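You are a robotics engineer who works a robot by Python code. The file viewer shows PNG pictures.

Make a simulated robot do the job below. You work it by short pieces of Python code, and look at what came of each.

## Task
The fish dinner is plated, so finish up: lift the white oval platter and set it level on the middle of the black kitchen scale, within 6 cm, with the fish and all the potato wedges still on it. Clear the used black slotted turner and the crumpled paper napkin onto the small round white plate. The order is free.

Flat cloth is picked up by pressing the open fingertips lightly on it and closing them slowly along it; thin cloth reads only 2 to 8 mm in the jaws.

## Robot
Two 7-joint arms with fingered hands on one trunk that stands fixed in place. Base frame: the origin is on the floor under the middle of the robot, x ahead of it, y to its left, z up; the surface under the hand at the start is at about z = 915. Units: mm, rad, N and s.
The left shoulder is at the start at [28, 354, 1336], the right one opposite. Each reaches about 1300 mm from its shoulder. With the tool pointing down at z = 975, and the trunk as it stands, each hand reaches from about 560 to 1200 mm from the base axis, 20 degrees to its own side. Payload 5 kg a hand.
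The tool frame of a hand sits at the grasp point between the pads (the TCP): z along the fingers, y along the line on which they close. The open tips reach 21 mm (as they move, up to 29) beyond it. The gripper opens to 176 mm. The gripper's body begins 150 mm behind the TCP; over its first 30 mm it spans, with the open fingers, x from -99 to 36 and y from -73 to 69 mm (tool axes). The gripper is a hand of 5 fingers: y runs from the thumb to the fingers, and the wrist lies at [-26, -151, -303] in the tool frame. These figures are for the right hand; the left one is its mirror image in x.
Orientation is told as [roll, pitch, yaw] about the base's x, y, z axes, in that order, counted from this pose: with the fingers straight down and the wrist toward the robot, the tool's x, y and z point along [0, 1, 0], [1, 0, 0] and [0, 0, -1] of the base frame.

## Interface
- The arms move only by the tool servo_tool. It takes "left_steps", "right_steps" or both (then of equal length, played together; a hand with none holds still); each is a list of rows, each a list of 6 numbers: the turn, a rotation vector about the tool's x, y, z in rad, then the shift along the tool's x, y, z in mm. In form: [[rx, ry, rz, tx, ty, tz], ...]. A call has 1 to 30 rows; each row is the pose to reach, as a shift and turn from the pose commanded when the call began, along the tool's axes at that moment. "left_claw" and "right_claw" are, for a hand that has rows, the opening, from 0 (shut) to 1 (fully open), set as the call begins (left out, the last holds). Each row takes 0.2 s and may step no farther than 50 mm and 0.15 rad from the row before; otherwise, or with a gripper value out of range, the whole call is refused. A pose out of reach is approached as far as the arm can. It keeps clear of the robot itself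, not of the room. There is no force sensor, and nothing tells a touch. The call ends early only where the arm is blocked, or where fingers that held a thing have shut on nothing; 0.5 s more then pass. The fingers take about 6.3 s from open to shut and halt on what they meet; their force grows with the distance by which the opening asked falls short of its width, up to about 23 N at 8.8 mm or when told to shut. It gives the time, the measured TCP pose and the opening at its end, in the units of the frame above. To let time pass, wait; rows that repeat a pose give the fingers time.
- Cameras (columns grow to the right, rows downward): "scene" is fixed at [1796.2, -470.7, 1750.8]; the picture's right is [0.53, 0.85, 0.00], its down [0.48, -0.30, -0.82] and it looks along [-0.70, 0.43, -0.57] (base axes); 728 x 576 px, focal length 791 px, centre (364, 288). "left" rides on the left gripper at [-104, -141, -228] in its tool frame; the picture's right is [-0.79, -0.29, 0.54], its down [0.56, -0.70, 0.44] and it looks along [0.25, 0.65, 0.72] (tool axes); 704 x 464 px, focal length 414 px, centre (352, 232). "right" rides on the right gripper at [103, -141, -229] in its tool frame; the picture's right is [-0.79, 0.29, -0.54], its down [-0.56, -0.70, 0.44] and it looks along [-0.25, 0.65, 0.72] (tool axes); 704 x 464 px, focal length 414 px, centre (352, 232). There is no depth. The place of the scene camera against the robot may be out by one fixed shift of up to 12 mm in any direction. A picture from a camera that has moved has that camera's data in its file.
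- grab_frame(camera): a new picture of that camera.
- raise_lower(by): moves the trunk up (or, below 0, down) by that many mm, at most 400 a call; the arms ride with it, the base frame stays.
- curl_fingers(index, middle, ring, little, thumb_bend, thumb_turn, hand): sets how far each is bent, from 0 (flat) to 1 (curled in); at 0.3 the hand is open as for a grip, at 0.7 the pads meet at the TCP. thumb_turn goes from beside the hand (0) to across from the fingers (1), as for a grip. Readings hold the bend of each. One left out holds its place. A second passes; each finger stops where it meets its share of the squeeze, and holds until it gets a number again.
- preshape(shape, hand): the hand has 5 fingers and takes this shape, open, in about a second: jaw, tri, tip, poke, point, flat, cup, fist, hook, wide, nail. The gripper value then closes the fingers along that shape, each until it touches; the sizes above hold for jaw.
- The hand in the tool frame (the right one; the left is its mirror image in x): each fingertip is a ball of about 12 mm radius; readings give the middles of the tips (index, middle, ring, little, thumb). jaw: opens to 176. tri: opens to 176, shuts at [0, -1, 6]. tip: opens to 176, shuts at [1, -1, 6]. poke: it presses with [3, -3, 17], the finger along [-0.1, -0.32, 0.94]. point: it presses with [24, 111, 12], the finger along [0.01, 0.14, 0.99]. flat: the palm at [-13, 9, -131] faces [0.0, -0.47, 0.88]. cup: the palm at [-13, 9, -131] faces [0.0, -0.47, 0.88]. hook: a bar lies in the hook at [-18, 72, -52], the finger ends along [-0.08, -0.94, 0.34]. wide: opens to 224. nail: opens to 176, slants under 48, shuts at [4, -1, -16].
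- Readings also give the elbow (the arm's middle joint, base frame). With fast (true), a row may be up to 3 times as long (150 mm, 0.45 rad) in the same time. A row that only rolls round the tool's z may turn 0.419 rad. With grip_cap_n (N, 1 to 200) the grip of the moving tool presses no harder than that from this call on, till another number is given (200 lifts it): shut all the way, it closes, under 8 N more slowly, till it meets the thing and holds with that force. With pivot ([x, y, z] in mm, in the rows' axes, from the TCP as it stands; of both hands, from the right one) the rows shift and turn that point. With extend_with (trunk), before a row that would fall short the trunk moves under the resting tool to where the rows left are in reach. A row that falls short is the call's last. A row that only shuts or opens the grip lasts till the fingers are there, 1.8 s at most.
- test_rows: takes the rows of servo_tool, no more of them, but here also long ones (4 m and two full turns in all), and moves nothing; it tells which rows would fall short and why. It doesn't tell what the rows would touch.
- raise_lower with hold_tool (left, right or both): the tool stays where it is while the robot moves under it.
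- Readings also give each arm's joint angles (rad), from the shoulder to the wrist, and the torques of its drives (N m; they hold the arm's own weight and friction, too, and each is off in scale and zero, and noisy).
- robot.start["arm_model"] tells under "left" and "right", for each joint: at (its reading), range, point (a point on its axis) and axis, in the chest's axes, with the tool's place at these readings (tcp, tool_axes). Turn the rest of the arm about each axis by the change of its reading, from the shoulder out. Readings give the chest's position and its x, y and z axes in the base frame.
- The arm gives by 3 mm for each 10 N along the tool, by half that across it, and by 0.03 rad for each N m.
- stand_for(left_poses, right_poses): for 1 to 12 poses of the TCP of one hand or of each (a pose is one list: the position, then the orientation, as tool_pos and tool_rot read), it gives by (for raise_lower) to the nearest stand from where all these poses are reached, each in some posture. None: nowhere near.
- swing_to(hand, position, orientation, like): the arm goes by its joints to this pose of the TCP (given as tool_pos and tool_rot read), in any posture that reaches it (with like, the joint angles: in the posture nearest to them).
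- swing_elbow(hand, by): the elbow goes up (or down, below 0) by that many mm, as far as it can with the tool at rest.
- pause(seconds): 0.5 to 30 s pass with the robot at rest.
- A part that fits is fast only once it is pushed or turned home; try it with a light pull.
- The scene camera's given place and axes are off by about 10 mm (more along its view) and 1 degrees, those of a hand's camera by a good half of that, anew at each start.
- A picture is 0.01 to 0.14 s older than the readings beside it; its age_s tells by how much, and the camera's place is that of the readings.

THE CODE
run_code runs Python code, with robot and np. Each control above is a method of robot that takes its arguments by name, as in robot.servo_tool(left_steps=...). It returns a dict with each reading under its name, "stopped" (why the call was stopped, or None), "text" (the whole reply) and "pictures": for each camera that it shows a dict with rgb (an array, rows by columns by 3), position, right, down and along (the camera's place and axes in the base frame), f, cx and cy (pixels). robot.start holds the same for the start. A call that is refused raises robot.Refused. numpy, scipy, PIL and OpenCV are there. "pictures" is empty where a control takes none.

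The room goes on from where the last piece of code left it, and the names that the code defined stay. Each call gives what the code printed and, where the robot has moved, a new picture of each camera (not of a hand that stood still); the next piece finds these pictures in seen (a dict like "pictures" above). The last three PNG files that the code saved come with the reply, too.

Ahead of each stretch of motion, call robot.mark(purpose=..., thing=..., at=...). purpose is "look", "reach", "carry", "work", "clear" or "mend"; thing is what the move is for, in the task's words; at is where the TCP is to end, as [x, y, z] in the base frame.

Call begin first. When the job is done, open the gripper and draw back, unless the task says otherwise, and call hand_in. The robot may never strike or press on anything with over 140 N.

Request:
begin()

```text
The code runs in /workdir/runs/start0.
time_s: 0.0
left_tool_pos: [672.8, 550.3, 1134.1]
left_tool_rot: [0.001, 0.002, 0.0]
left_finger_gap: 175.8
left_shape: jaw
left_bend: [0.3, 0.3, 0.3, 0.3, 0.3, 0.97]
left_fingertips: [[-10.2, 99.7, 6.4], [18.6, 100.1, 7.2], [47.9, 99.9, 0.1], [75.5, 98.0, -31.7], [0.2, -102.0, 3.5]]
left_joint angles: [0.658, 0.979, -0.077, 2.119, 1.002, -1.784, 0.497]
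left_joint torques: [46.45, 31.05, 25.06, 10.14, -2.45, 5.12, 0.19]
left_elbow: [223.1, 765.7, 1131.1]
right_tool_pos: [907.2, -122.4, 1211.7]
right_tool_rot: [0.0, 0.001, 0.0]
right_finger_gap: 175.6
right_shape: jaw
right_bend: [0.3, 0.3, 0.3, 0.3, 0.3, 0.97]
right_fingertips: [[11.7, 100.0, 6.3], [-18.6, 100.7, 7.0], [-47.9, 101.1, -0.1], [-74.2, 98.2, -32.2], [0.1, -101.4, 3.9]]
right_joint angles: [1.424, 0.278, -0.881, 1.473, 0.717, -1.77, 0.812]
right_joint torques: [67.12, -7.42, 18.15, 6.67, -3.44, 3.49, -0.24]
right_elbow: [511.4, -466.5, 1272.2]
trunk travel left (down, up): [-494.0, 307.0]
chest position: [27.3, 1.2, 1336.6]
chest axes: [[0.9989, -0.0003, -0.0459], [0.0003, 1.0, -0.0001], [0.0459, 0.0001, 0.9989]]
at 0 s; pictures: scene, right, left
```

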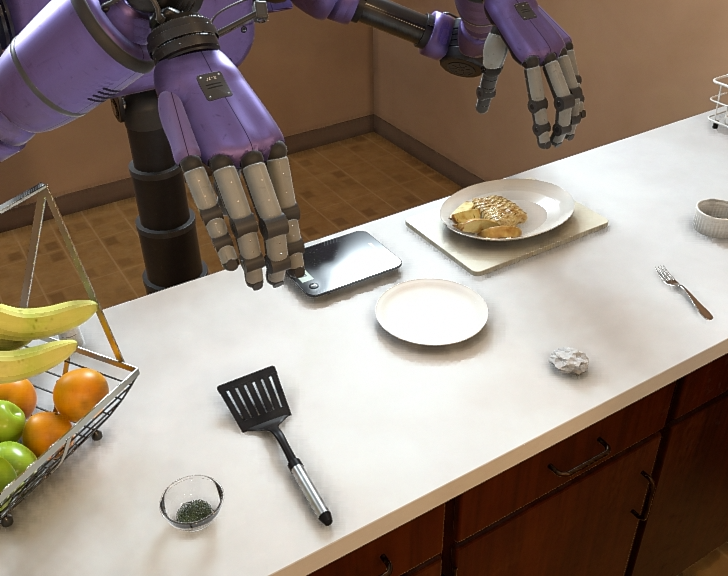

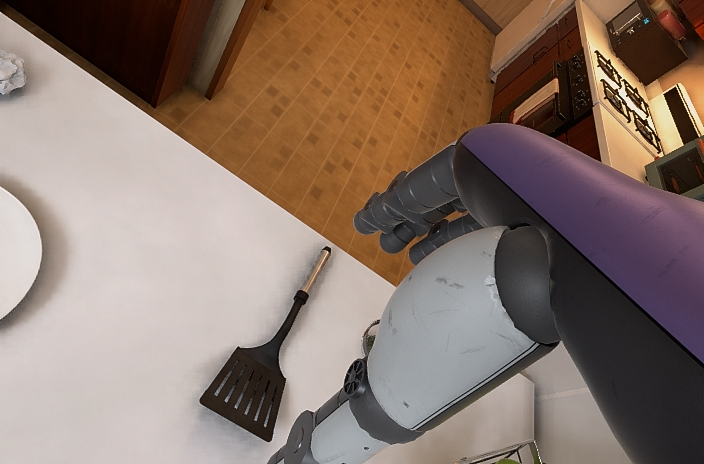

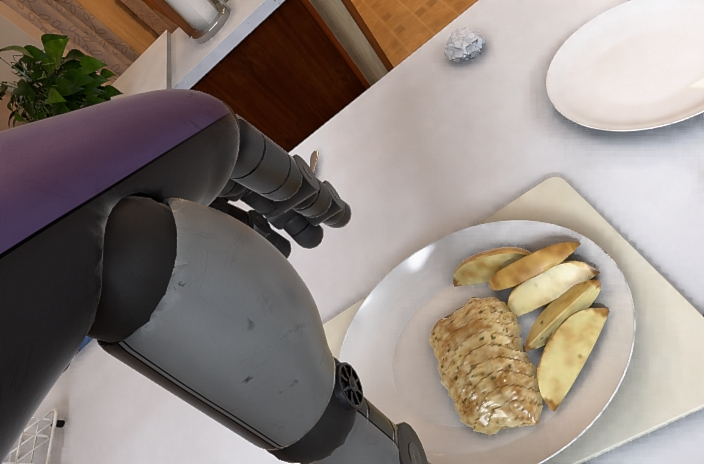

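```python
from PIL import Image
import json
S=robot.start
print(S.keys())
for k,v in S['pictures'].items():
    print(k,{a:(b if a!='rgb' else b.shape) for a,b in v.items()})
print(S['arm_model'])
P0=S['pictures']
def up(p,box,s,name):
    im=Image.fromarray(p['rgb']).crop(box)
    im=im.resize((int(im.width*s),int(im.height*s)),Image.BICUBIC); im.save(name)
up(P0['scene'],(390,150,630,300),5,'a.png')
up(P0['scene'],(270,210,510,360),5,'b.png')
up(P0['scene'],(190,340,370,550),4,'c.png')
```

```text
dict_keys(['stopped', 'text', 'time_s', 'left_tool_pos', 'left_tool_rot', 'left_finger_gap', 'left_shape', 'left_bend', 'left_fingertips', 'left_joint angles', 'left_joint torques', 'left_elbow', 'right_tool_pos', 'right_tool_rot', 'right_finger_gap', 'right_shape', 'right_bend', 'right_fingertips', 'right_joint angles', 'right_joint torques', 'right_elbow', 'trunk travel left (down, up)', 'chest position', 'chest axes', 'pictures', 'arm_model'])
scene {'position': array([1796.2, -470.7, 1750.8]), 'right': array([0.5279, 0.8493, 0.    ]), 'down': array([ 0.4828, -0.3   , -0.8227]), 'along': array([-0.6988,  0.4343, -0.5684]), 'f': 791.3, 'cx': 364.0, 'cy': 288.0, 'age_s': 0.037, 'rgb': (576, 728, 3)}
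right {'position': array([ 767.5,  -19. , 1440.5]), 'right': array([ 0.2873, -0.7908,  0.5404]), 'down': array([-0.7031, -0.5573, -0.4417]), 'along': array([ 0.6505, -0.2531, -0.7161]), 'f': 413.6, 'cx': 352.0, 'cy': 232.0, 'age_s': 0.022, 'rgb': (464, 704, 3)}
left {'position': array([ 533.8,  447.3, 1362.7]), 'right': array([-0.2882, -0.7901, -0.5409]), 'down': array([-0.7029,  0.5582, -0.4409]), 'along': array([ 0.6504,  0.2531, -0.7162]), 'f': 413.6, 'cx': 352.0, 'cy': 232.0, 'age_s': 0.045, 'rgb': (464, 704, 3)}
{'left': {'at': [0.65886, 0.97826, -0.07592, 2.11918, 1.00217, -1.7846, 0.49759], 'range': [[-1.15192, 2.96706], [-0.40143, 2.56563], [-2.56563, 2.56563], [0.03491, 2.51327], [-2.86234, 2.86234], [-2.00713, 2.00713], [-3.00197, 3.00197]], 'point': [[0.6, 268.2, -0.1], [0.6, 354.0, -0.1], [52.8, 478.2, -65.4], [204.6, 766.6, -196.9], [307.4, 722.6, -94.0], [469.5, 575.8, 130.4], [505.1, 575.9, 88.4]], 'axis': [[0.0, -1.0, -0.0001], [0.7817, -0.0001, 0.6236], [-0.3483, -0.8296, 0.4365], [0.4565, -0.5568, -0.694], [-0.5171, 0.4687, -0.7162], [-0.3643, -0.8777, -0.3114], [-0.6472, -0.0018, 0.7623]], 'slides': [False, False, False, False, False, False, False], 'tcp': [637.5, 550.3, -163.1], 'tool_axes': [[0.0006, 1.0, 0.0028], [0.9983, -0.0007, 0.0581], [0.0581, 0.0028, -0.9983]]}, 'right': {'at': [1.42349, 0.27681, -0.88069, 1.47236, 0.71716, -1.76994, 0.81175], 'range': [[-1.15192, 2.96706], [-0.40143, 2.56563], [-2.56563, 2.56563], [0.03491, 2.51327], [-2.86234, 2.86234], [-2.00713, 2.00713], [-3.00197, 3.00197]], 'point': [[0.6, -268.5, -0.1], [0.6, -354.3, -0.1], [143.4, -395.2, -19.2], [487.4, -463.4, -41.6], [578.0, -371.2, 38.2], [698.8, -148.3, 222.3], [734.5, -148.3, 180.5]], 'axis': [[0.0, -1.0, -0.0001], [-0.1325, 0.0001, -0.9912], [0.9535, -0.2733, -0.1275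], [-0.0702, -0.6124, 0.7874], [0.3855, 0.7114, 0.5877], [0.5518, -0.6882, 0.4711], [0.6487, -0.0009, -0.7611]], 'slides': [False, False, False, False, False, False, False], 'tcp': [867.5, -122.4, -70.7], 'tool_axes': [[0.0005, 1.0, -0.0008], [0.9982, -0.0005, 0.06], [0.06, -0.0008, -0.9982]]}}
at 0 s; pictures: a.png, b.png, c.png
```

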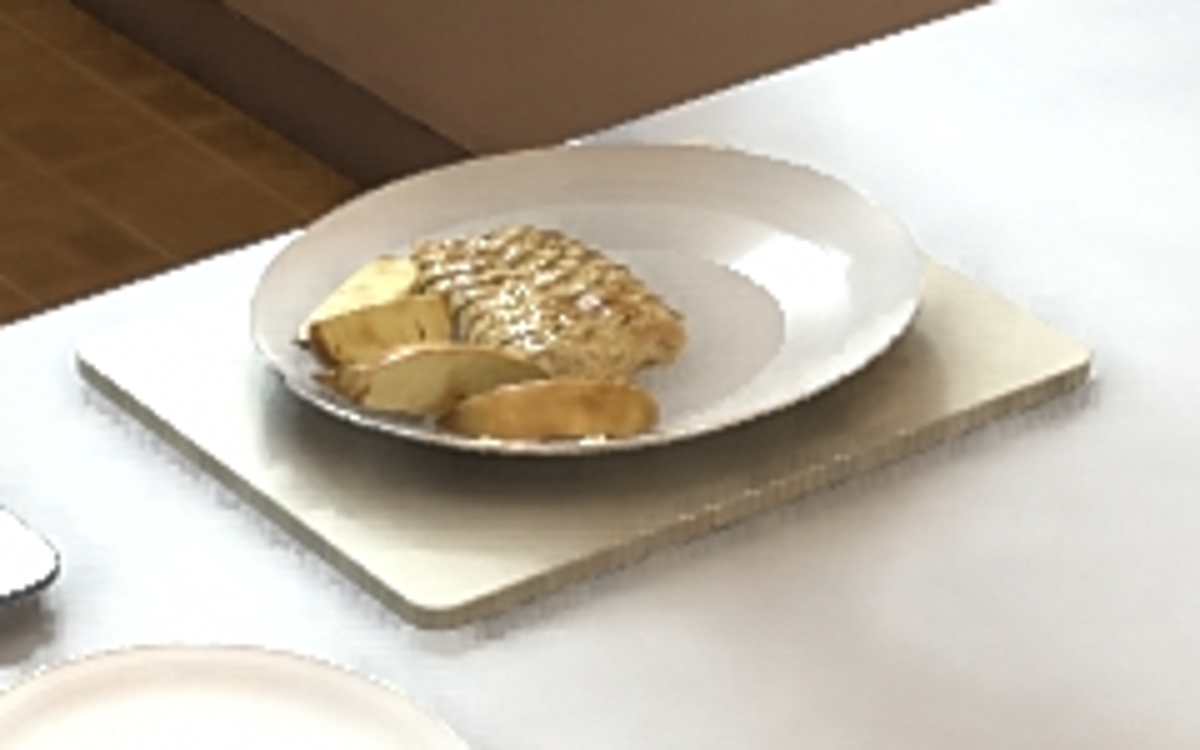

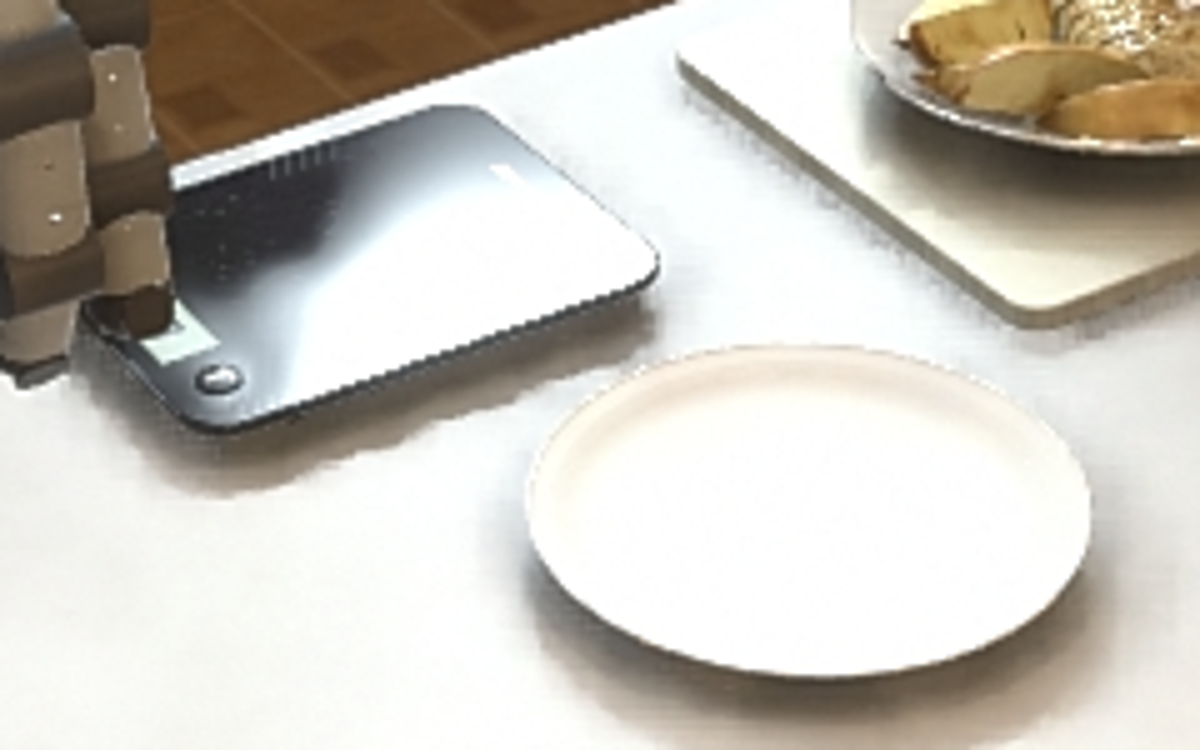

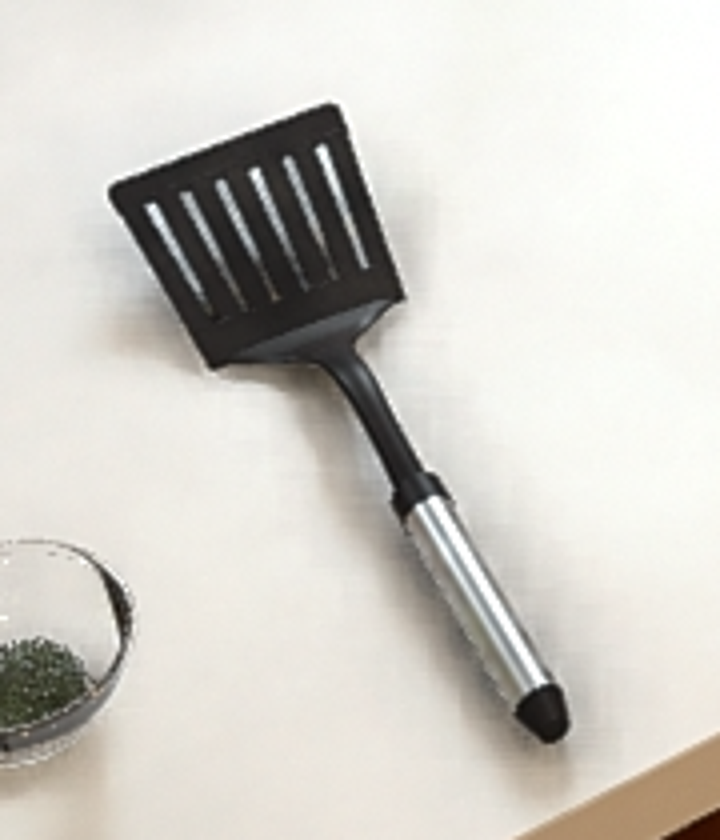

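```python
up(P0['left'],(310,160,704,464),3,'a.png')
up(P0['right'],(180,230,400,460),4,'b.png')
up(P0['left'],(420,0,704,150),4,'c.png')
```

```text
at 0 s; pictures: a.png, b.png, c.png
```

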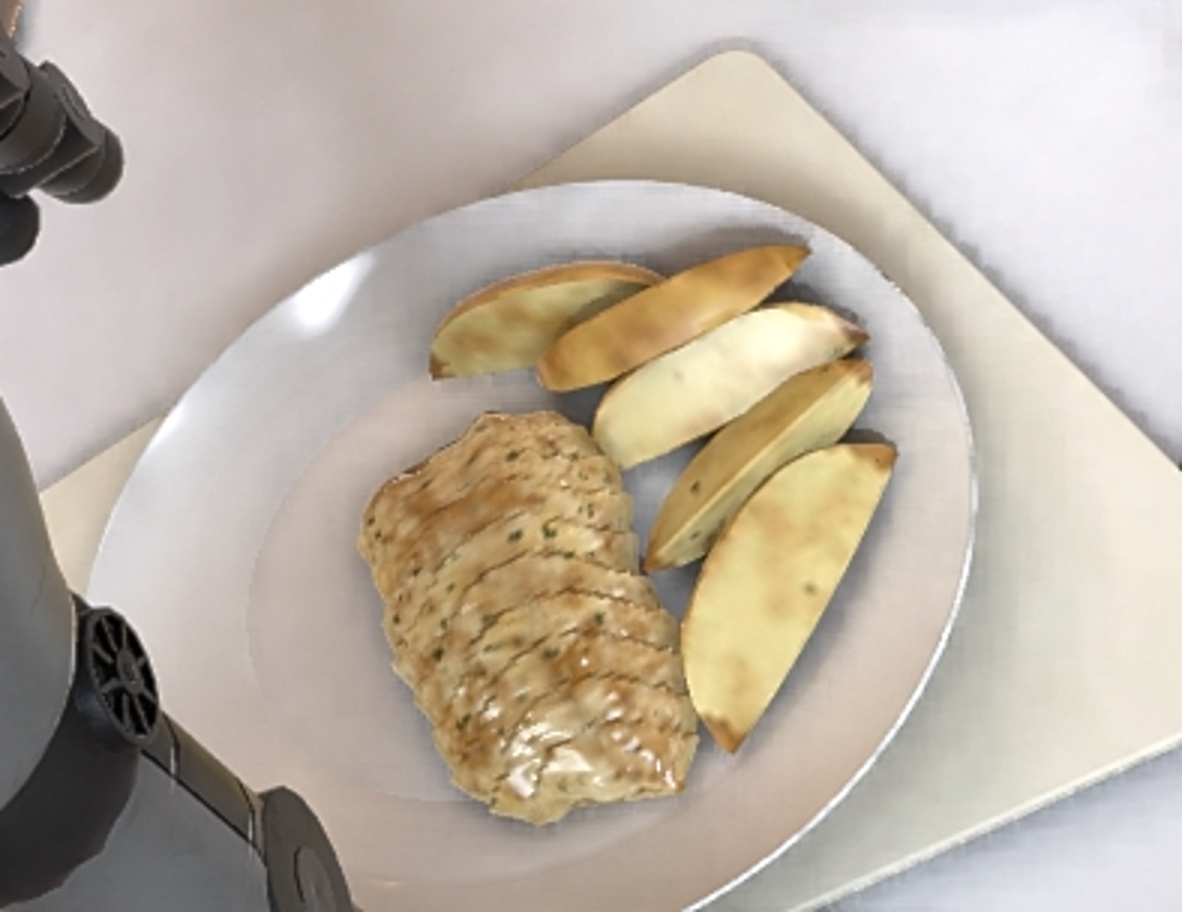

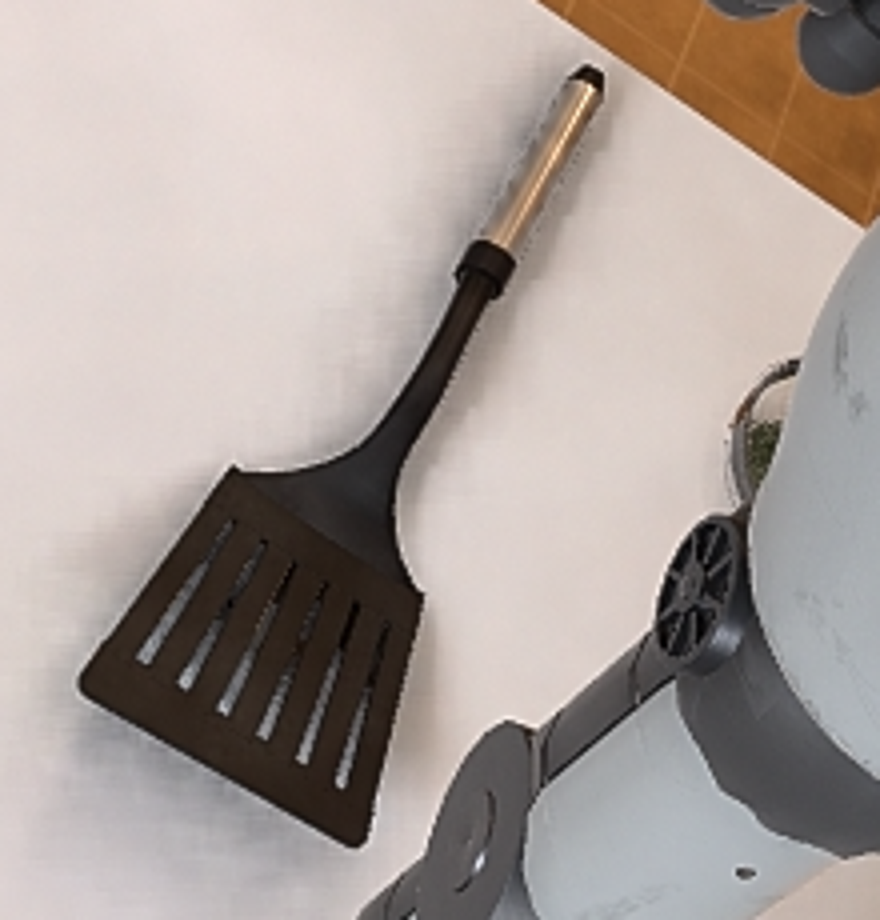

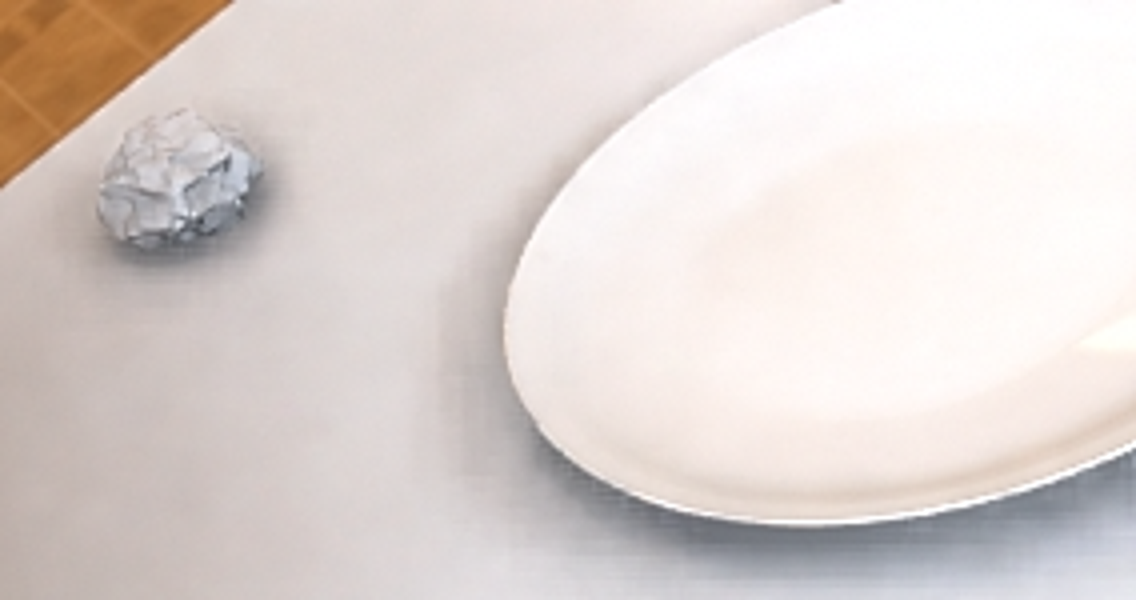

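```python
np.set_printoptions(precision=1,suppress=True,linewidth=150)
def ray(p,uv):
    d=p['along']+p['right']*(uv[0]-p['cx'])/p['f']+p['down']*(uv[1]-p['cy'])/p['f']
    return np.array(p['position'],float),d/np.linalg.norm(d)
def onz(p,uv,z):
    o,d=ray(p,uv); return o+d*(z-o[2])/d[2]
def proj(p,X):
    v=np.array(X,float)-p['position']; z=v@p['along']
    return np.stack([p['cx']+p['f']*(v@p['right'])/z,p['cy']+p['f']*(v@p['down'])/z],-1)
def tri(*obs):
    A=np.zeros((3,3));b=np.zeros(3);rs=[]
    for p,uv in obs:
        o,d=ray(p,uv);M=np.eye(3)-np.outer(d,d);A+=M;b+=M@o;rs.append((o,M))
    X=np.linalg.solve(A,b)
    return X,[round(float(np.linalg.norm(M@(X-o))),1) for o,M in rs]
sc,ri,le=P0['scene'],P0['right'],P0['left']
def c(box,s): return lambda x,y:(box[0]+x/s,box[1]+y/s)
sT=c((190,340),4); rT=c((180,230),4); sP=c((390,150),5); lP=c((310,160),3); sS=c((270,210),5); lN=c((420,0),4)
print('turner end',tri((sc,sT(553,738)),(ri,rT(590,68))))
print('turner metal end',tri((sc,sT(536,692)),(ri,rT(583,88))))
print('collar',tri((sc,sT(420,495)),(ri,rT(486,262))))
print('blade back +y',tri((sc,sT(404,298)),(ri,rT(233,468))))
print('blade back -y',tri((sc,sT(212,368)),(ri,rT(424,596))))
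print('blade tip +y',tri((sc,sT(338,103)),(ri,rT(78,688))))
print('blade tip -y',tri((sc,sT(108,186)),(ri,rT(362,850))))
print('slot+y tip',tri((sc,sT(321,147)),(ri,rT(145,660))))
print('slot-y tip',tri((sc,sT(151,206)),(ri,rT(342,785))))
print('board corner',tri((sc,sP(432,607)),(le,lP(735,52))))
print('napkin',tri((sc,(569,360)),(le,lN(178,178))))
print('napkin',tri((sc,(569,360)),(ri,(2,72))))
print('wedge tip',tri((sc,sP(300,340)),(le,lP(893,447))))
print('wedge tip2',tri((sc,sP(320,376)),(le,lP(866,338))))
for nm,uv in [('b1',sP(78,355)),('b2',sP(432,607)),('b3',sP(1092,355))]:
    print(nm,onz(sc,uv,925))
for nm,uv in [('s1',sS(460,95)),('s2',sS(680,272)),('s3',sS(205,440)),('s4',sS(75,300))]:
    print(nm,onz(sc,uv,935))
for uv in [(270,576),(500,465),(728,352),(110,305),(400,213),(715,115)]: print(onz(sc,uv,915))
for uv in [(0,14),(200,152),(395,286)]: print('r',onz(ri,uv,915))
for uv in [lN(235,0),lN(0,190),(290,152)]: print('l',onz(le,uv,915))
```

```text
turner end (array([1194.8, -165.6,  910.2]), [11.8, 11.8])
turner metal end (array([1179.6, -163.9,  916.1]), [12.5, 12.5])
collar (array([1084.4, -156.5,  918.5]), [12.3, 12.3])
blade back +y (array([ 978.1, -110.1,  902.9]), [13.9, 13.9])
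blade back -y (array([ 971.9, -187.8,  903.5]), [14.2, 14.2])
blade tip +y (array([892.2, -94.1, 932.1]), [14.6, 14.6])
blade tip -y (array([ 887.9, -190.3,  932.9]), [14.3, 14.3])
slot+y tip (array([ 907.6, -108.8,  927.3]), [14.0, 14.0])
slot-y tip (array([ 902.1, -178.9,  927.5]), [14.0, 14.0])
board corner (array([834. , 359.8, 919.2]), [16.4, 16.4])
napkin (array([1131.1,  315.6,  927.9]), [13.6, 13.6])
napkin (array([1129. ,  324.6,  917.7]), [12.3, 12.3])
wedge tip (array([672. , 413.8, 942.9]), [19.1, 19.1])
wedge tip2 (array([703.7, 399.6, 945.4]), [19.3, 19.3])
b1 [617.4 364.4 925. ]
b2 [846.3 370.2 925. ]
b3 [841.4 724.8 925. ]
s1 [611.8 260.6 935. ]
s2 [768.4 261.8 935. ]
s3 [770.   55.9 935. ]
s4 [664.6  58.1 935. ]
[1232.  -254.8  915. ]
[1240.7   99.3  915. ]
[1247.4  583.3  915. ]
[ 572.8 -249.3  915. ]
[568.2 383.8 915. ]
[ 569.6 1415.   915. ]
r [1200.2  378.6  915. ]
r [1199.    73.1  915. ]
r [1198.5 -317.8  915. ]
l [1208.4  234.2  915. ]
l [1208.2  354.7  915. ]
l [1209.3  661.9  915. ]
at 0 s; pictures: none, as the robot has not moved
```

```python
from scipy.spatial.transform import Rotation as Rot
from PIL import ImageDraw
R0=np.array([[0,1,0],[1,0,0],[0,0,-1.]]).T
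def Rof(rpy): return Rot.from_euler('xyz',rpy).as_matrix()@R0
def rpyof(R): return Rot.from_matrix(R@R0.T).as_euler('xyz')
def pose(s,h): return np.array(s[h+'_tool_pos'],float),Rof(s[h+'_tool_rot'])
def tips(s,h):
    p,R=pose(s,h); return p+np.array(s[h+'_fingertips'])@R.T
def show(p,box,s,name,pts=[],r=None,lines=[]):
    im=Image.fromarray(p['rgb']).crop(box)
    im=im.resize((int(im.width*s),int(im.height*s)),Image.BICUBIC); d=ImageDraw.Draw(im)
    for X in pts:
        u=(proj(p,X)-np.array(box[:2]))*s
        rr=3 if r is None else r*p['f']/((np.array(X)-p['position'])@p['along'])*s
        d.ellipse([u[0]-rr,u[1]-rr,u[0]+rr,u[1]+rr],outline=(255,0,0))
    for L in lines:
        u=(proj(p,np.array(L))-np.array(box[:2]))*s
        d.line([tuple(x) for x in u],fill=(0,200,0))
    im.save(name)
show(sc,(160,150,330,310),6,'a.png',tips(S,'right'),12)
show(sc,(455,20,605,165),6,'b.png',tips(S,'left'),12)
show(ri,(330,130,490,290),3,'t1.png',tips(S,'right'),12)
show(le,(214,120,374,280),3,'t2.png',tips(S,'left'),12)
im=Image.new('RGB',(960,480)); im.paste(Image.open('t1.png'),(0,0)); im.paste(Image.open('t2.png'),(480,0))
import os; os.remove('t1.png'); os.remove('t2.png'); im.save('c.png')
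```

```text
at 0 s; pictures: a.png, b.png, c.png
```

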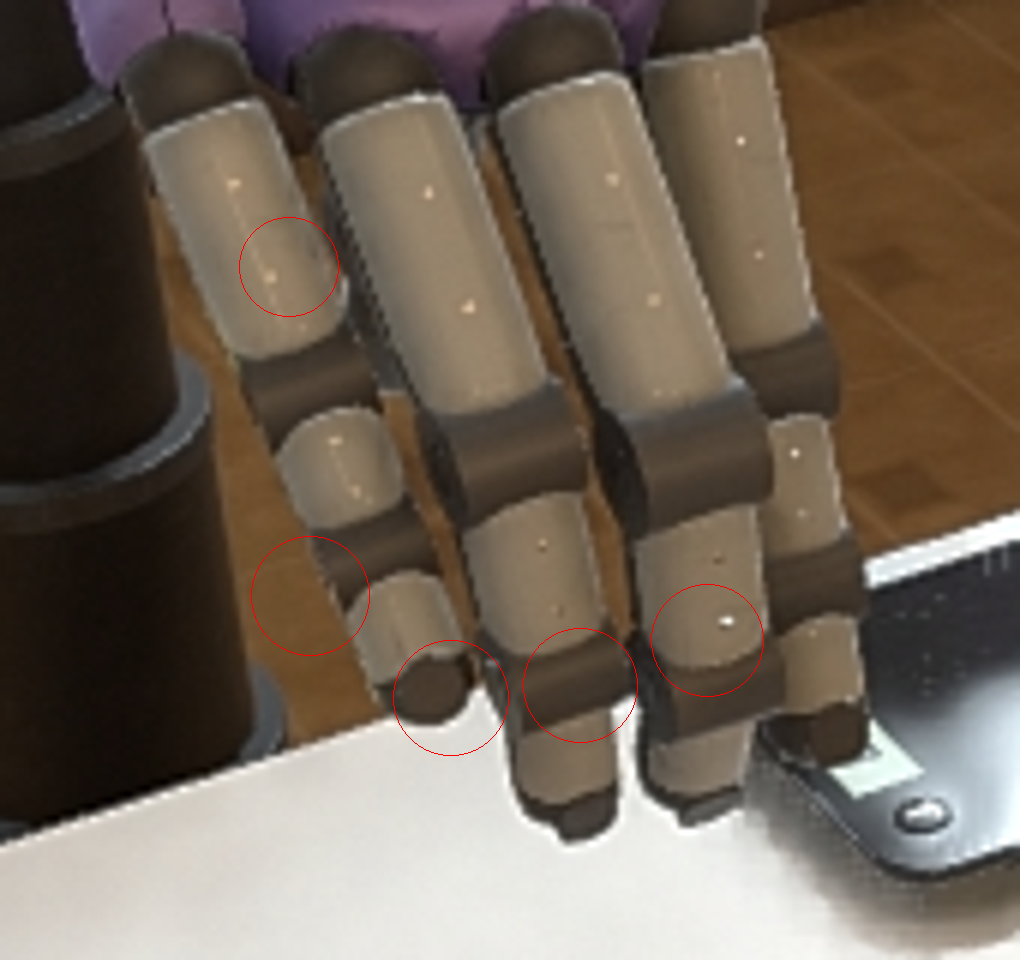

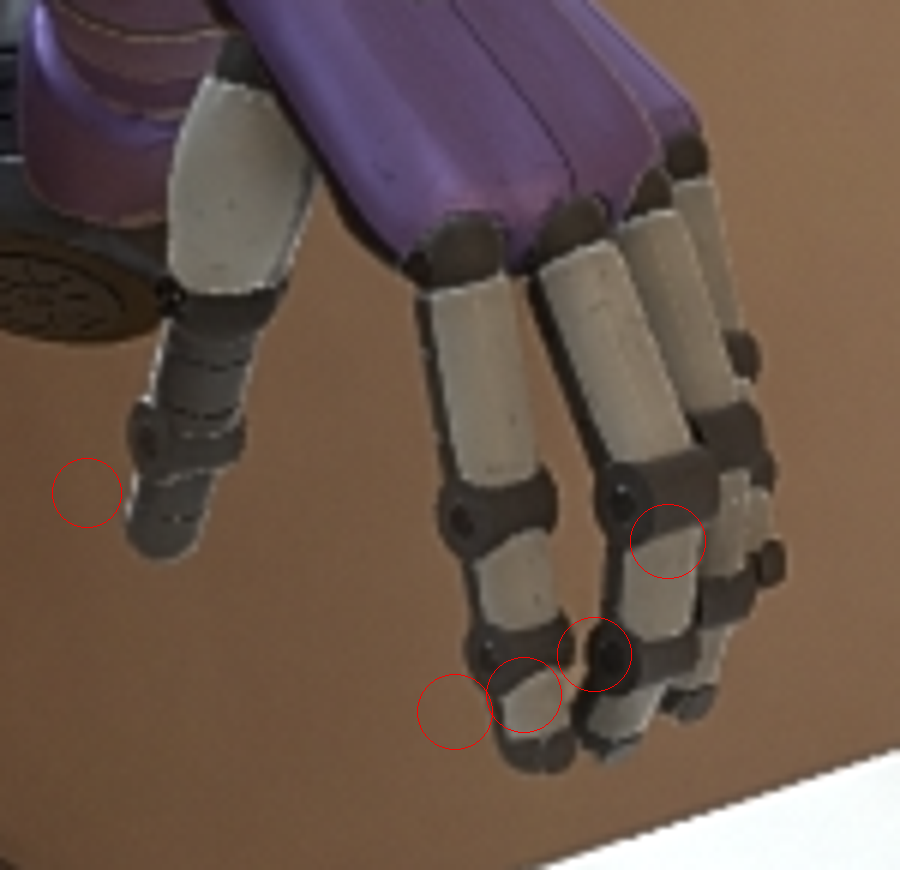

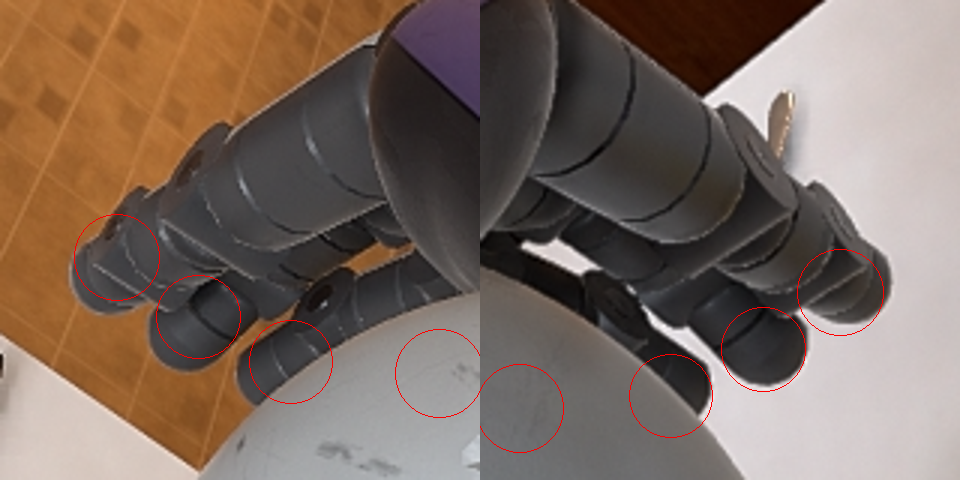

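```python
from scipy.optimize import least_squares
CAL={k:np.zeros(6) for k in ('scene','left','right')}
def cor(p,k,x=None):
    x=CAL[k] if x is None else x
    M=np.stack([p['right'],p['down'],p['along']],1)
    U,_,Vt=np.linalg.svd(M); M=U@Vt
    q=dict(p); q['position']=np.array(p['position'])+M@x[:3]
    M2=M@Rot.from_rotvec(x[3:]).as_matrix()
    q['right'],q['down'],q['along']=M2.T
    return q
a=c((160,150),6); b=c((455,20),6); r3=c((330,130),3); l3=c((214,120),3)
tr,tl=tips(S,'right'),tips(S,'left')
KN=[('scene',sc,a(810,708),tr[0],1.5),('scene',sc,a(695,765),tr[1],1.5),('scene',sc,a(563,780),tr[2],1.5),('scene',sc,a(416,665),tr[3],1.5),
 ('scene',sc,b(162,523),tl[4],1.),('scene',sc,b(536,738),tl[0],1.5),('scene',sc,b(610,722),tl[1],1.5),('scene',sc,b(686,685),tl[2],1.5),
 ('right',ri,r3(113,272),tr[0],1.5),('right',ri,r3(191,329),tr[1],1.5),('right',ri,r3(278,374),tr[2],1.5),
 ('left',le,l3(368,283),tl[0],1.5),('left',le,l3(285,345),tl[1],1.5),('left',le,l3(190,388),tl[2],1.5)]
MT={'tend':[('scene',sc,sT(553,738),2),('right',ri,rT(590,68),2)],
'collar':[('scene',sc,sT(420,497),1.5),('right',ri,rT(486,266),1.5)],
'bb+':[('scene',sc,sT(404,298),.7),('right',ri,rT(233,468),.7)],
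'bb-':[('scene',sc,sT(212,368),.7),('right',ri,rT(424,596),.7)],
'bt+':[('scene',sc,sT(338,103),1),('right',ri,rT(78,688),1)],
'bt-':[('scene',sc,sT(108,186),1),('right',ri,rT(362,850),1)],
's+':[('scene',sc,sT(321,147),.7),('right',ri,rT(145,660),.7)],
's-':[('scene',sc,sT(151,206),.7),('right',ri,rT(342,785),.7)],
'board':[('scene',sc,sP(432,607),1),('left',le,lP(735,52),1)],
'nap':[('scene',sc,(569,360),1.5),('left',le,lN(178,178),1.5),('right',ri,(2,72),5)],
'w1':[('scene',sc,sP(300,340),1),('left',le,lP(893,447),1)],
'w2':[('scene',sc,sP(320,376),1),('left',le,lP(866,338),1)],
'fork':[('scene',sc,(711,319),1),('left',le,l3(308,92),1)],
}
import cv2
from scipy.ndimage import map_coordinates,gaussian_filter
def edge_pts(p,A,B,n=12,w=5):
    g=gaussian_filter(p['rgb'].astype(float),(0.7,0.7,0)).sum(2)
    A=np.array(A,float);B=np.array(B,float);t=(B-A)/np.linalg.norm(B-A);nn=np.array([-t[1],t[0]]);out=[]
    for s in np.linspace(0,1,n):
        q=A+(B-A)*s; ks=np.arange(-w,w+.01,.25); pts=q+ks[:,None]*nn
        v=map_coordinates(g,[pts[:,1]-.5,pts[:,0]-.5],order=1,mode='nearest'); dv=np.abs(np.gradient(v)); dv=dv**4
        out.append(q+nn*(dv@ks)/dv.sum())
    return out
eR=edge_pts(ri,(5,17),(385,279)); eL=edge_pts(le,(474,3),(295,149))
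print(np.array([onz(ri,u,915) for u in eR])); print(np.array([onz(le,u,915) for u in eL]))
up(sc,(250,440,550,576),4,'a.png'); up(sc,(528,240,728,440),5,'b.png')
```

```text
[[1203.5  373.5  915. ]
 [1203.1  325.6  915. ]
 [1202.7  275.6  915. ]
 [1202.3  223.5  915. ]
 [1201.8  169.   915. ]
 [1201.3  111.9  915. ]
 [1200.7   52.2  915. ]
 [1200.3  -10.4  915. ]
 [1199.7  -76.2  915. ]
 [1199.3 -145.3  915. ]
 [1198.5 -217.9  915. ]
 [1198.1 -294.6  915. ]]
[[1208.4  242.7  915. ]
 [1208.2  275.4  915. ]
 [1208.1  308.9  915. ]
 [1208.5  343.2  915. ]
 [1208.9  378.3  915. ]
 [1209.7  414.2  915. ]
 [1209.5  451.1  915. ]
 [1209.7  489.   915. ]
 [1209.7  527.8  915. ]
 [1210.   567.6  915. ]
 [1210.3  608.5  915. ]
 [1210.8  650.5  915. ]]
at 0 s; pictures: a.png, b.png
```

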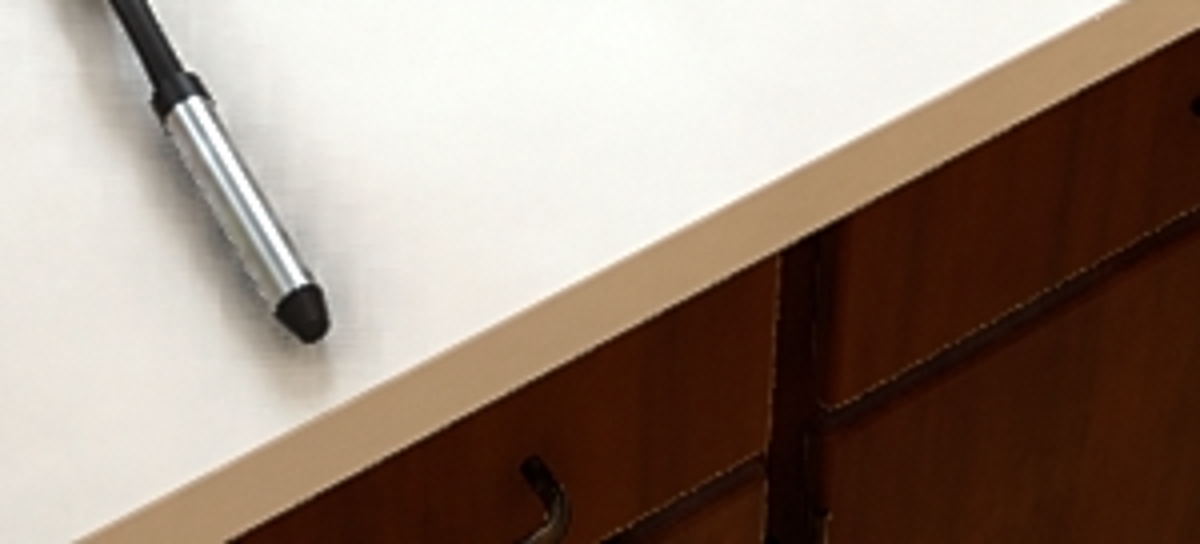

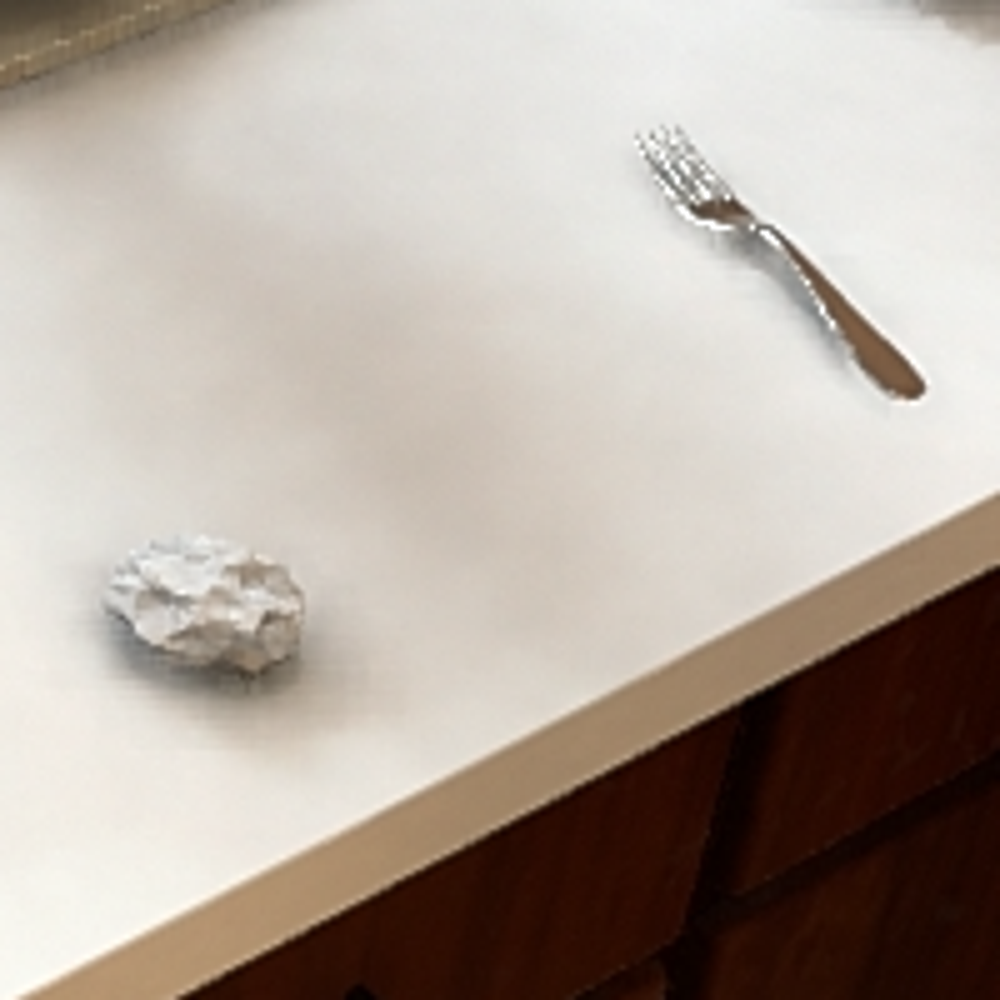

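```python
eS=edge_pts(sc,(275,573),(722,342),w=3); eS2=edge_pts(sc,(120,304),(215,273),n=4,w=4)+edge_pts(sc,(560,162),(700,121),n=4,w=5)
ED=[('right',ri,eR,0),('left',le,eL,0),('scene',sc,eS,0),('scene',sc,eS2,1)]
def BA(verbose=True,zs=3):
    global ZT,PTS
    names=list(MT); ks=['scene','left','right']
    X0=[tri(*[(cor(p,k),uv) for k,p,uv,s in MT[n]])[0] for n in names]
    x0=np.concatenate([CAL[k] for k in ks]+[[915,1208,550,0]]+X0)
    def f(x):
        C={k:x[6*i:6*i+6] for i,k in enumerate(ks)}; z,xe,xn,sl=x[18:22]; r=[]
        r+=list(C['scene']/np.array([9,9,12,.014,.014,.014]))
        for k in ks[1:]: r+=list(C[k]/np.array([4,4,4,.007,.007,.007]))
        r.append((z-915)/zs); r.append(sl/0.02)
        cache={}
        def cc(p,k):
            if id(p) not in cache: cache[id(p)]=cor(p,k,C[k])
            return cache[id(p)]
        for k,p,uv,X,s in KN: r+=list((proj(cc(p,k),X)-uv)/s)
        for i,n in enumerate(names):
            for k,p,uv,s in MT[n]: r+=list((proj(cc(p,k),x[22+3*i:25+3*i])-uv)/s)
        for k,p,us,w in ED:
            for u in us:
                X=onz(cc(p,k),u,z); r.append((X[0]-(xe,xn)[w]-sl*X[1])/(1.5,3)[w])
        return np.array(r)
    res=least_squares(f,x0,loss='soft_l1',x_scale='jac'); x=res.x
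    for i,k in enumerate(ks): CAL[k]=x[6*i:6*i+6]
    ZT=x[18]; PTS={n:x[22+3*i:25+3*i] for i,n in enumerate(names)}
    cov=np.sqrt(np.diag(np.linalg.inv(res.jac.T@res.jac)))
    if verbose:
        for k in ks: print(k,CAL[k][:3],np.degrees(CAL[k][3:]).round(2).tolist())
        print('table',x[18:21],x[21],cov[18:21],'cost',res.cost,len(res.fun))
        for i,n in enumerate(names): print(n,PTS[n],cov[22+3*i:25+3*i],[(proj(cor(p,k),PTS[n])-uv).round(1).tolist() for k,p,uv,s in MT[n]])
        print([(proj(cor(p,k),X)-uv).round(1).tolist() for k,p,uv,X,s in KN])
BA()
```

```text
scene [-5.9 -9.8 -0.7] [0.18, -0.94, 0.89]
left [-2.4  1.7  9.5] [-0.03, 0.1, -0.15]
right [ 0.9 -3.2 -8.3] [0.02, 0.09, -0.37]
table [ 916.6 1202.1  527.8] -0.00046744510526848976 [1.9 2.1 5. ] cost 14.09237638806345 146
tend [1180.9 -174.   925. ] [3.7 2.8 4. ] [[1.0, -0.1], [0.7, 1.1]]
collar [1071.3 -165.6  933.1] [2.8 2.1 3.1] [[0.6, -0.0], [0.3, 0.5]]
bb+ [ 966.1 -119.7  920.1] [2.3 1.5 2.6] [[-0.0, 0.0], [-0.0, -0.0]]
bb- [ 960.7 -197.   920.3] [2.4 1.4 2.5] [[0.1, 0.0], [0.0, 0.1]]
bt+ [ 881.2 -104.2  949.8] [2.8 1.7 3.1] [[-0.7, 0.0], [-0.3, -0.3]]
bt- [ 877.7 -199.6  949.7] [2.9 1.6 2.9] [[0.1, 0.0], [0.0, 0.0]]
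s+ [ 896.6 -118.5  944.8] [2.6 1.4 2.8] [[-0.0, 0.0], [-0.0, -0.0]]
s- [ 891.7 -188.2  944.4] [2.7 1.4 2.7] [[0.2, 0.0], [0.1, 0.1]]
board [818.1 354.9 928.3] [2.  1.9 2.1] [[0.6, -0.1], [0.3, 0.0]]
nap [1110.1  313.3  930.8] [2.9 2.9 2.6] [[0.4, 0.3], [0.7, -0.3], [-6.0, -2.0]]
w1 [660.4 405.2 954.7] [2.1 1.7 2.6] [[-0.9, 0.0], [-0.2, 0.0]]
w2 [690.7 391.5 956.5] [2.1 1.8 2.4] [[-1.3, 0.0], [-0.3, 0.0]]
fork [1150.3  611.   917.2] [2.4 3.  2.3] [[-0.1, 0.1], [-0.2, -0.0]]
[[0.4, 0.2], [-1.3, -1.4], [-0.7, -1.4], [0.5, 1.4], [0.8, 0.3], [0.9, 0.2], [-0.0, -0.2], [-1.0, -1.0], [-0.7, -0.4], [-0.2, 0.0], [0.9, -0.3], [-0.6, 0.3], [0.5, -0.8], [0.3, 0.6]]
at 0 s; pictures: none, as the robot has not moved
```

```python
SC,RI,LE=cor(sc,'scene'),cor(ri,'right'),cor(le,'left')
def fit_ell(obs,x0,circle=False):
    def f(x):
        cx,cy,z,a_,b_,th=x; r=[]
        if circle: b_=a_; r+=[th,x[4]-x[3]]
        for p,us in obs:
            for u in us:
                X=onz(p,u,z)[:2]-[cx,cy]; c_,s_=np.cos(th),np.sin(th); q=np.array([c_*X[0]+s_*X[1],-s_*X[0]+c_*X[1]])
                k=np.hypot(q[0]/a_,q[1]/b_); r.append(np.linalg.norm(q)*(1-1/k))
        return r
    res=least_squares(f,x0); return res.x,np.round(res.fun,1)
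def ell(x,n=90):
    t=np.linspace(0,2*np.pi,n);c_,s_=np.cos(x[5]),np.sin(x[5]);u,v=x[3]*np.cos(t),x[4]*np.sin(t)
    return np.stack([x[0]+c_*u-s_*v,x[1]+s_*u+c_*v,0*t+x[2]],1)
rimS=[sP(*u) for u in [(251,318),(272,262),(330,210),(400,176),(480,154),(570,144),(660,143),(750,153),(830,176),(895,218),(924,275),(900,335),(830,388),(750,420),(660,445),(570,454),(480,451),(390,433),(310,399),(265,356)]]
rimL=[lP(*u) for u in [(88,590),(120,490),(165,418),(250,325),(370,246),(505,191),(620,180),(740,196),(830,236),(915,310),(962,400),(977,500),(960,605),(900,728),(800,837),(700,907)]]
PL,r=fit_ell([(SC,rimS),(LE,rimL)],[700,500,960,105,140,0]);print('platter',PL,PL[5],r)
flS=[sP(*u) for u in [(600,249),(660,249),(720,263),(765,290),(784,325),(770,365),(720,400)]]
flL=[lP(*u) for u in [(420,381),(350,420),(290,490),(255,570),(248,640),(265,700),(310,760),(380,792),(450,801)]]
PF,r=fit_ell([(SC,flS),(LE,flL)],[700,500,935,60,90,0]);print('floor',PF,PF[5],r)
plS=[sS(*u) for u in [(527,510),(550,440),(620,380),(700,351),(790,344),(880,352),(980,385),(1060,445),(1092,520),(1065,595),(990,648),(900,673),(820,678),(720,665),(620,628),(555,570)]]
plL=[lN(*u) for u in [(830,3),(700,70),(600,148),(535,230),(504,330),(530,415),(600,478),(700,515),(820,526),(950,508),(1060,475),(1130,447)]]
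plR=[(2,187),(22,203),(37,224),(42,248),(36,275),(20,300),(2,319)]
PT,r=fit_ell([(SC,plS),(LE,plL),(RI,plR)],[900,200,935,95,95,0],True);print('plate',PT,r)
for nm,uv in [('b1',sP(72,355)),('b2',sP(432,615)),('b3',sP(1098,357))]: print(nm,onz(SC,uv,928))
for z in (930,940):
  for nm,uv in [('s1',sS(465,92)),('s2',sS(680,268)),('s3',sS(200,435)),('s4',sS(78,305)),('near',sS(175,190)),('btn',sS(220,380)),('disp',sS(165,363)),('disp',sS(219,344))]:
    print(nm,onz(SC,uv,z))
show(SC,(270,150,630,360),3.5,'a.png',lines=[ell(PL),ell(PF),ell(PT)])
show(LE,(310,0,704,464),2.2,'b.png',lines=[ell(PL),ell(PF),ell(PT)])
def ortho(p,z,xr,yr,s,name):
    xs=np.arange(xr[1],xr[0],-1/s); ys=np.arange(yr[1],yr[0],-1/s)
    Y,X=np.meshgrid(ys,xs); U=proj(p,np.stack([X,Y,0*X+z],-1)).astype(np.float32)-.5
    im=Image.fromarray(cv2.remap(p['rgb'],U[...,0],U[...,1],cv2.INTER_CUBIC)); d=ImageDraw.Draw(im)
    for x in range(int(np.ceil(xr[0]/50)*50),xr[1],50):
        d.text((2,(xr[1]-x)*s-5),str(x),fill=(255,0,0))
        for y in range(int(np.ceil(yr[0]/50)*50),yr[1],50):
            u,v=(yr[1]-y)*s,(xr[1]-x)*s; d.line([u-3,v,u+3,v],fill=(255,0,0)); d.line([u,v-3,u,v+3],fill=(255,0,0)); d.text((u-8,2),str(y),fill=(255,0,0))
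    im.save(name)
ortho(SC,932,(480,1230),(-400,780),1.1,'c.png')
```

```text
platter [697.  529.5 958.4 120.6 153.    0.1] 0.05915901221006614 [-0.5 -0.6  1.2  2.7  2.7  0.2 -0.7 -0.5 -0.2 -1.1 -0.4 -0.4 -0.7 -1.1  1.8  2.3  1.9  0.2 -0.6 -1.2  0.8  2.1  0.8 -0.2 -2.3 -0.7 -1.7 -1.  -0.4
  0.9  1.2  1.2  0.5 -0.7 -2.4 -3.2]
floor [700.3 539.7 934.8  67.8  82.2   0.2] 0.2028730891717478 [-0.7  0.6  0.1 -0.6 -0.6 -0.2  0.1 -0.3  0.7 -0.1  0.2  0.8  0.   0.  -0.7  0.8]
plate [882.6 202.7 936.7  99.7  99.7  -0. ] [-0.   0.  -0.5 -0.7  1.2  2.2  0.  -0.7 -1.9 -2.2 -0.9  0.8  1.1  0.3 -0.5 -1.6 -1.4 -2.4  0.1 -1.  -0.8 -0.1  0.7  0.4  0.4  0.7  1.1  0.1 -0.5
 -0.2  0.7  0.9  1.5  1.1  0.4  0.1  1.5]
b1 [580.7 348.6 928. ]
b2 [821.7 350.7 928. ]
b3 [820.3 703.1 928. ]
s1 [561.4 257.7 930. ]
s2 [723.1 256.2 930. ]
s3 [719.7  47.  930. ]
s4 [617.2  49.1 930. ]
near [563.2 120.  930. ]
btn [692.4  70.2 930. ]
disp [671.   58.3 930. ]
disp [670.9  81.5 930. ]
s1 [576.2 248.9 940. ]
s2 [735.9 247.4 940. ]
s3 [732.6  40.7 940. ]
s4 [631.3  42.8 940. ]
near [578.  112.9 940. ]
btn [705.6  63.6 940. ]
disp [684.4  51.9 940. ]
disp [684.4  74.8 940. ]
at 0 s; pictures: a.png, b.png, c.png
```

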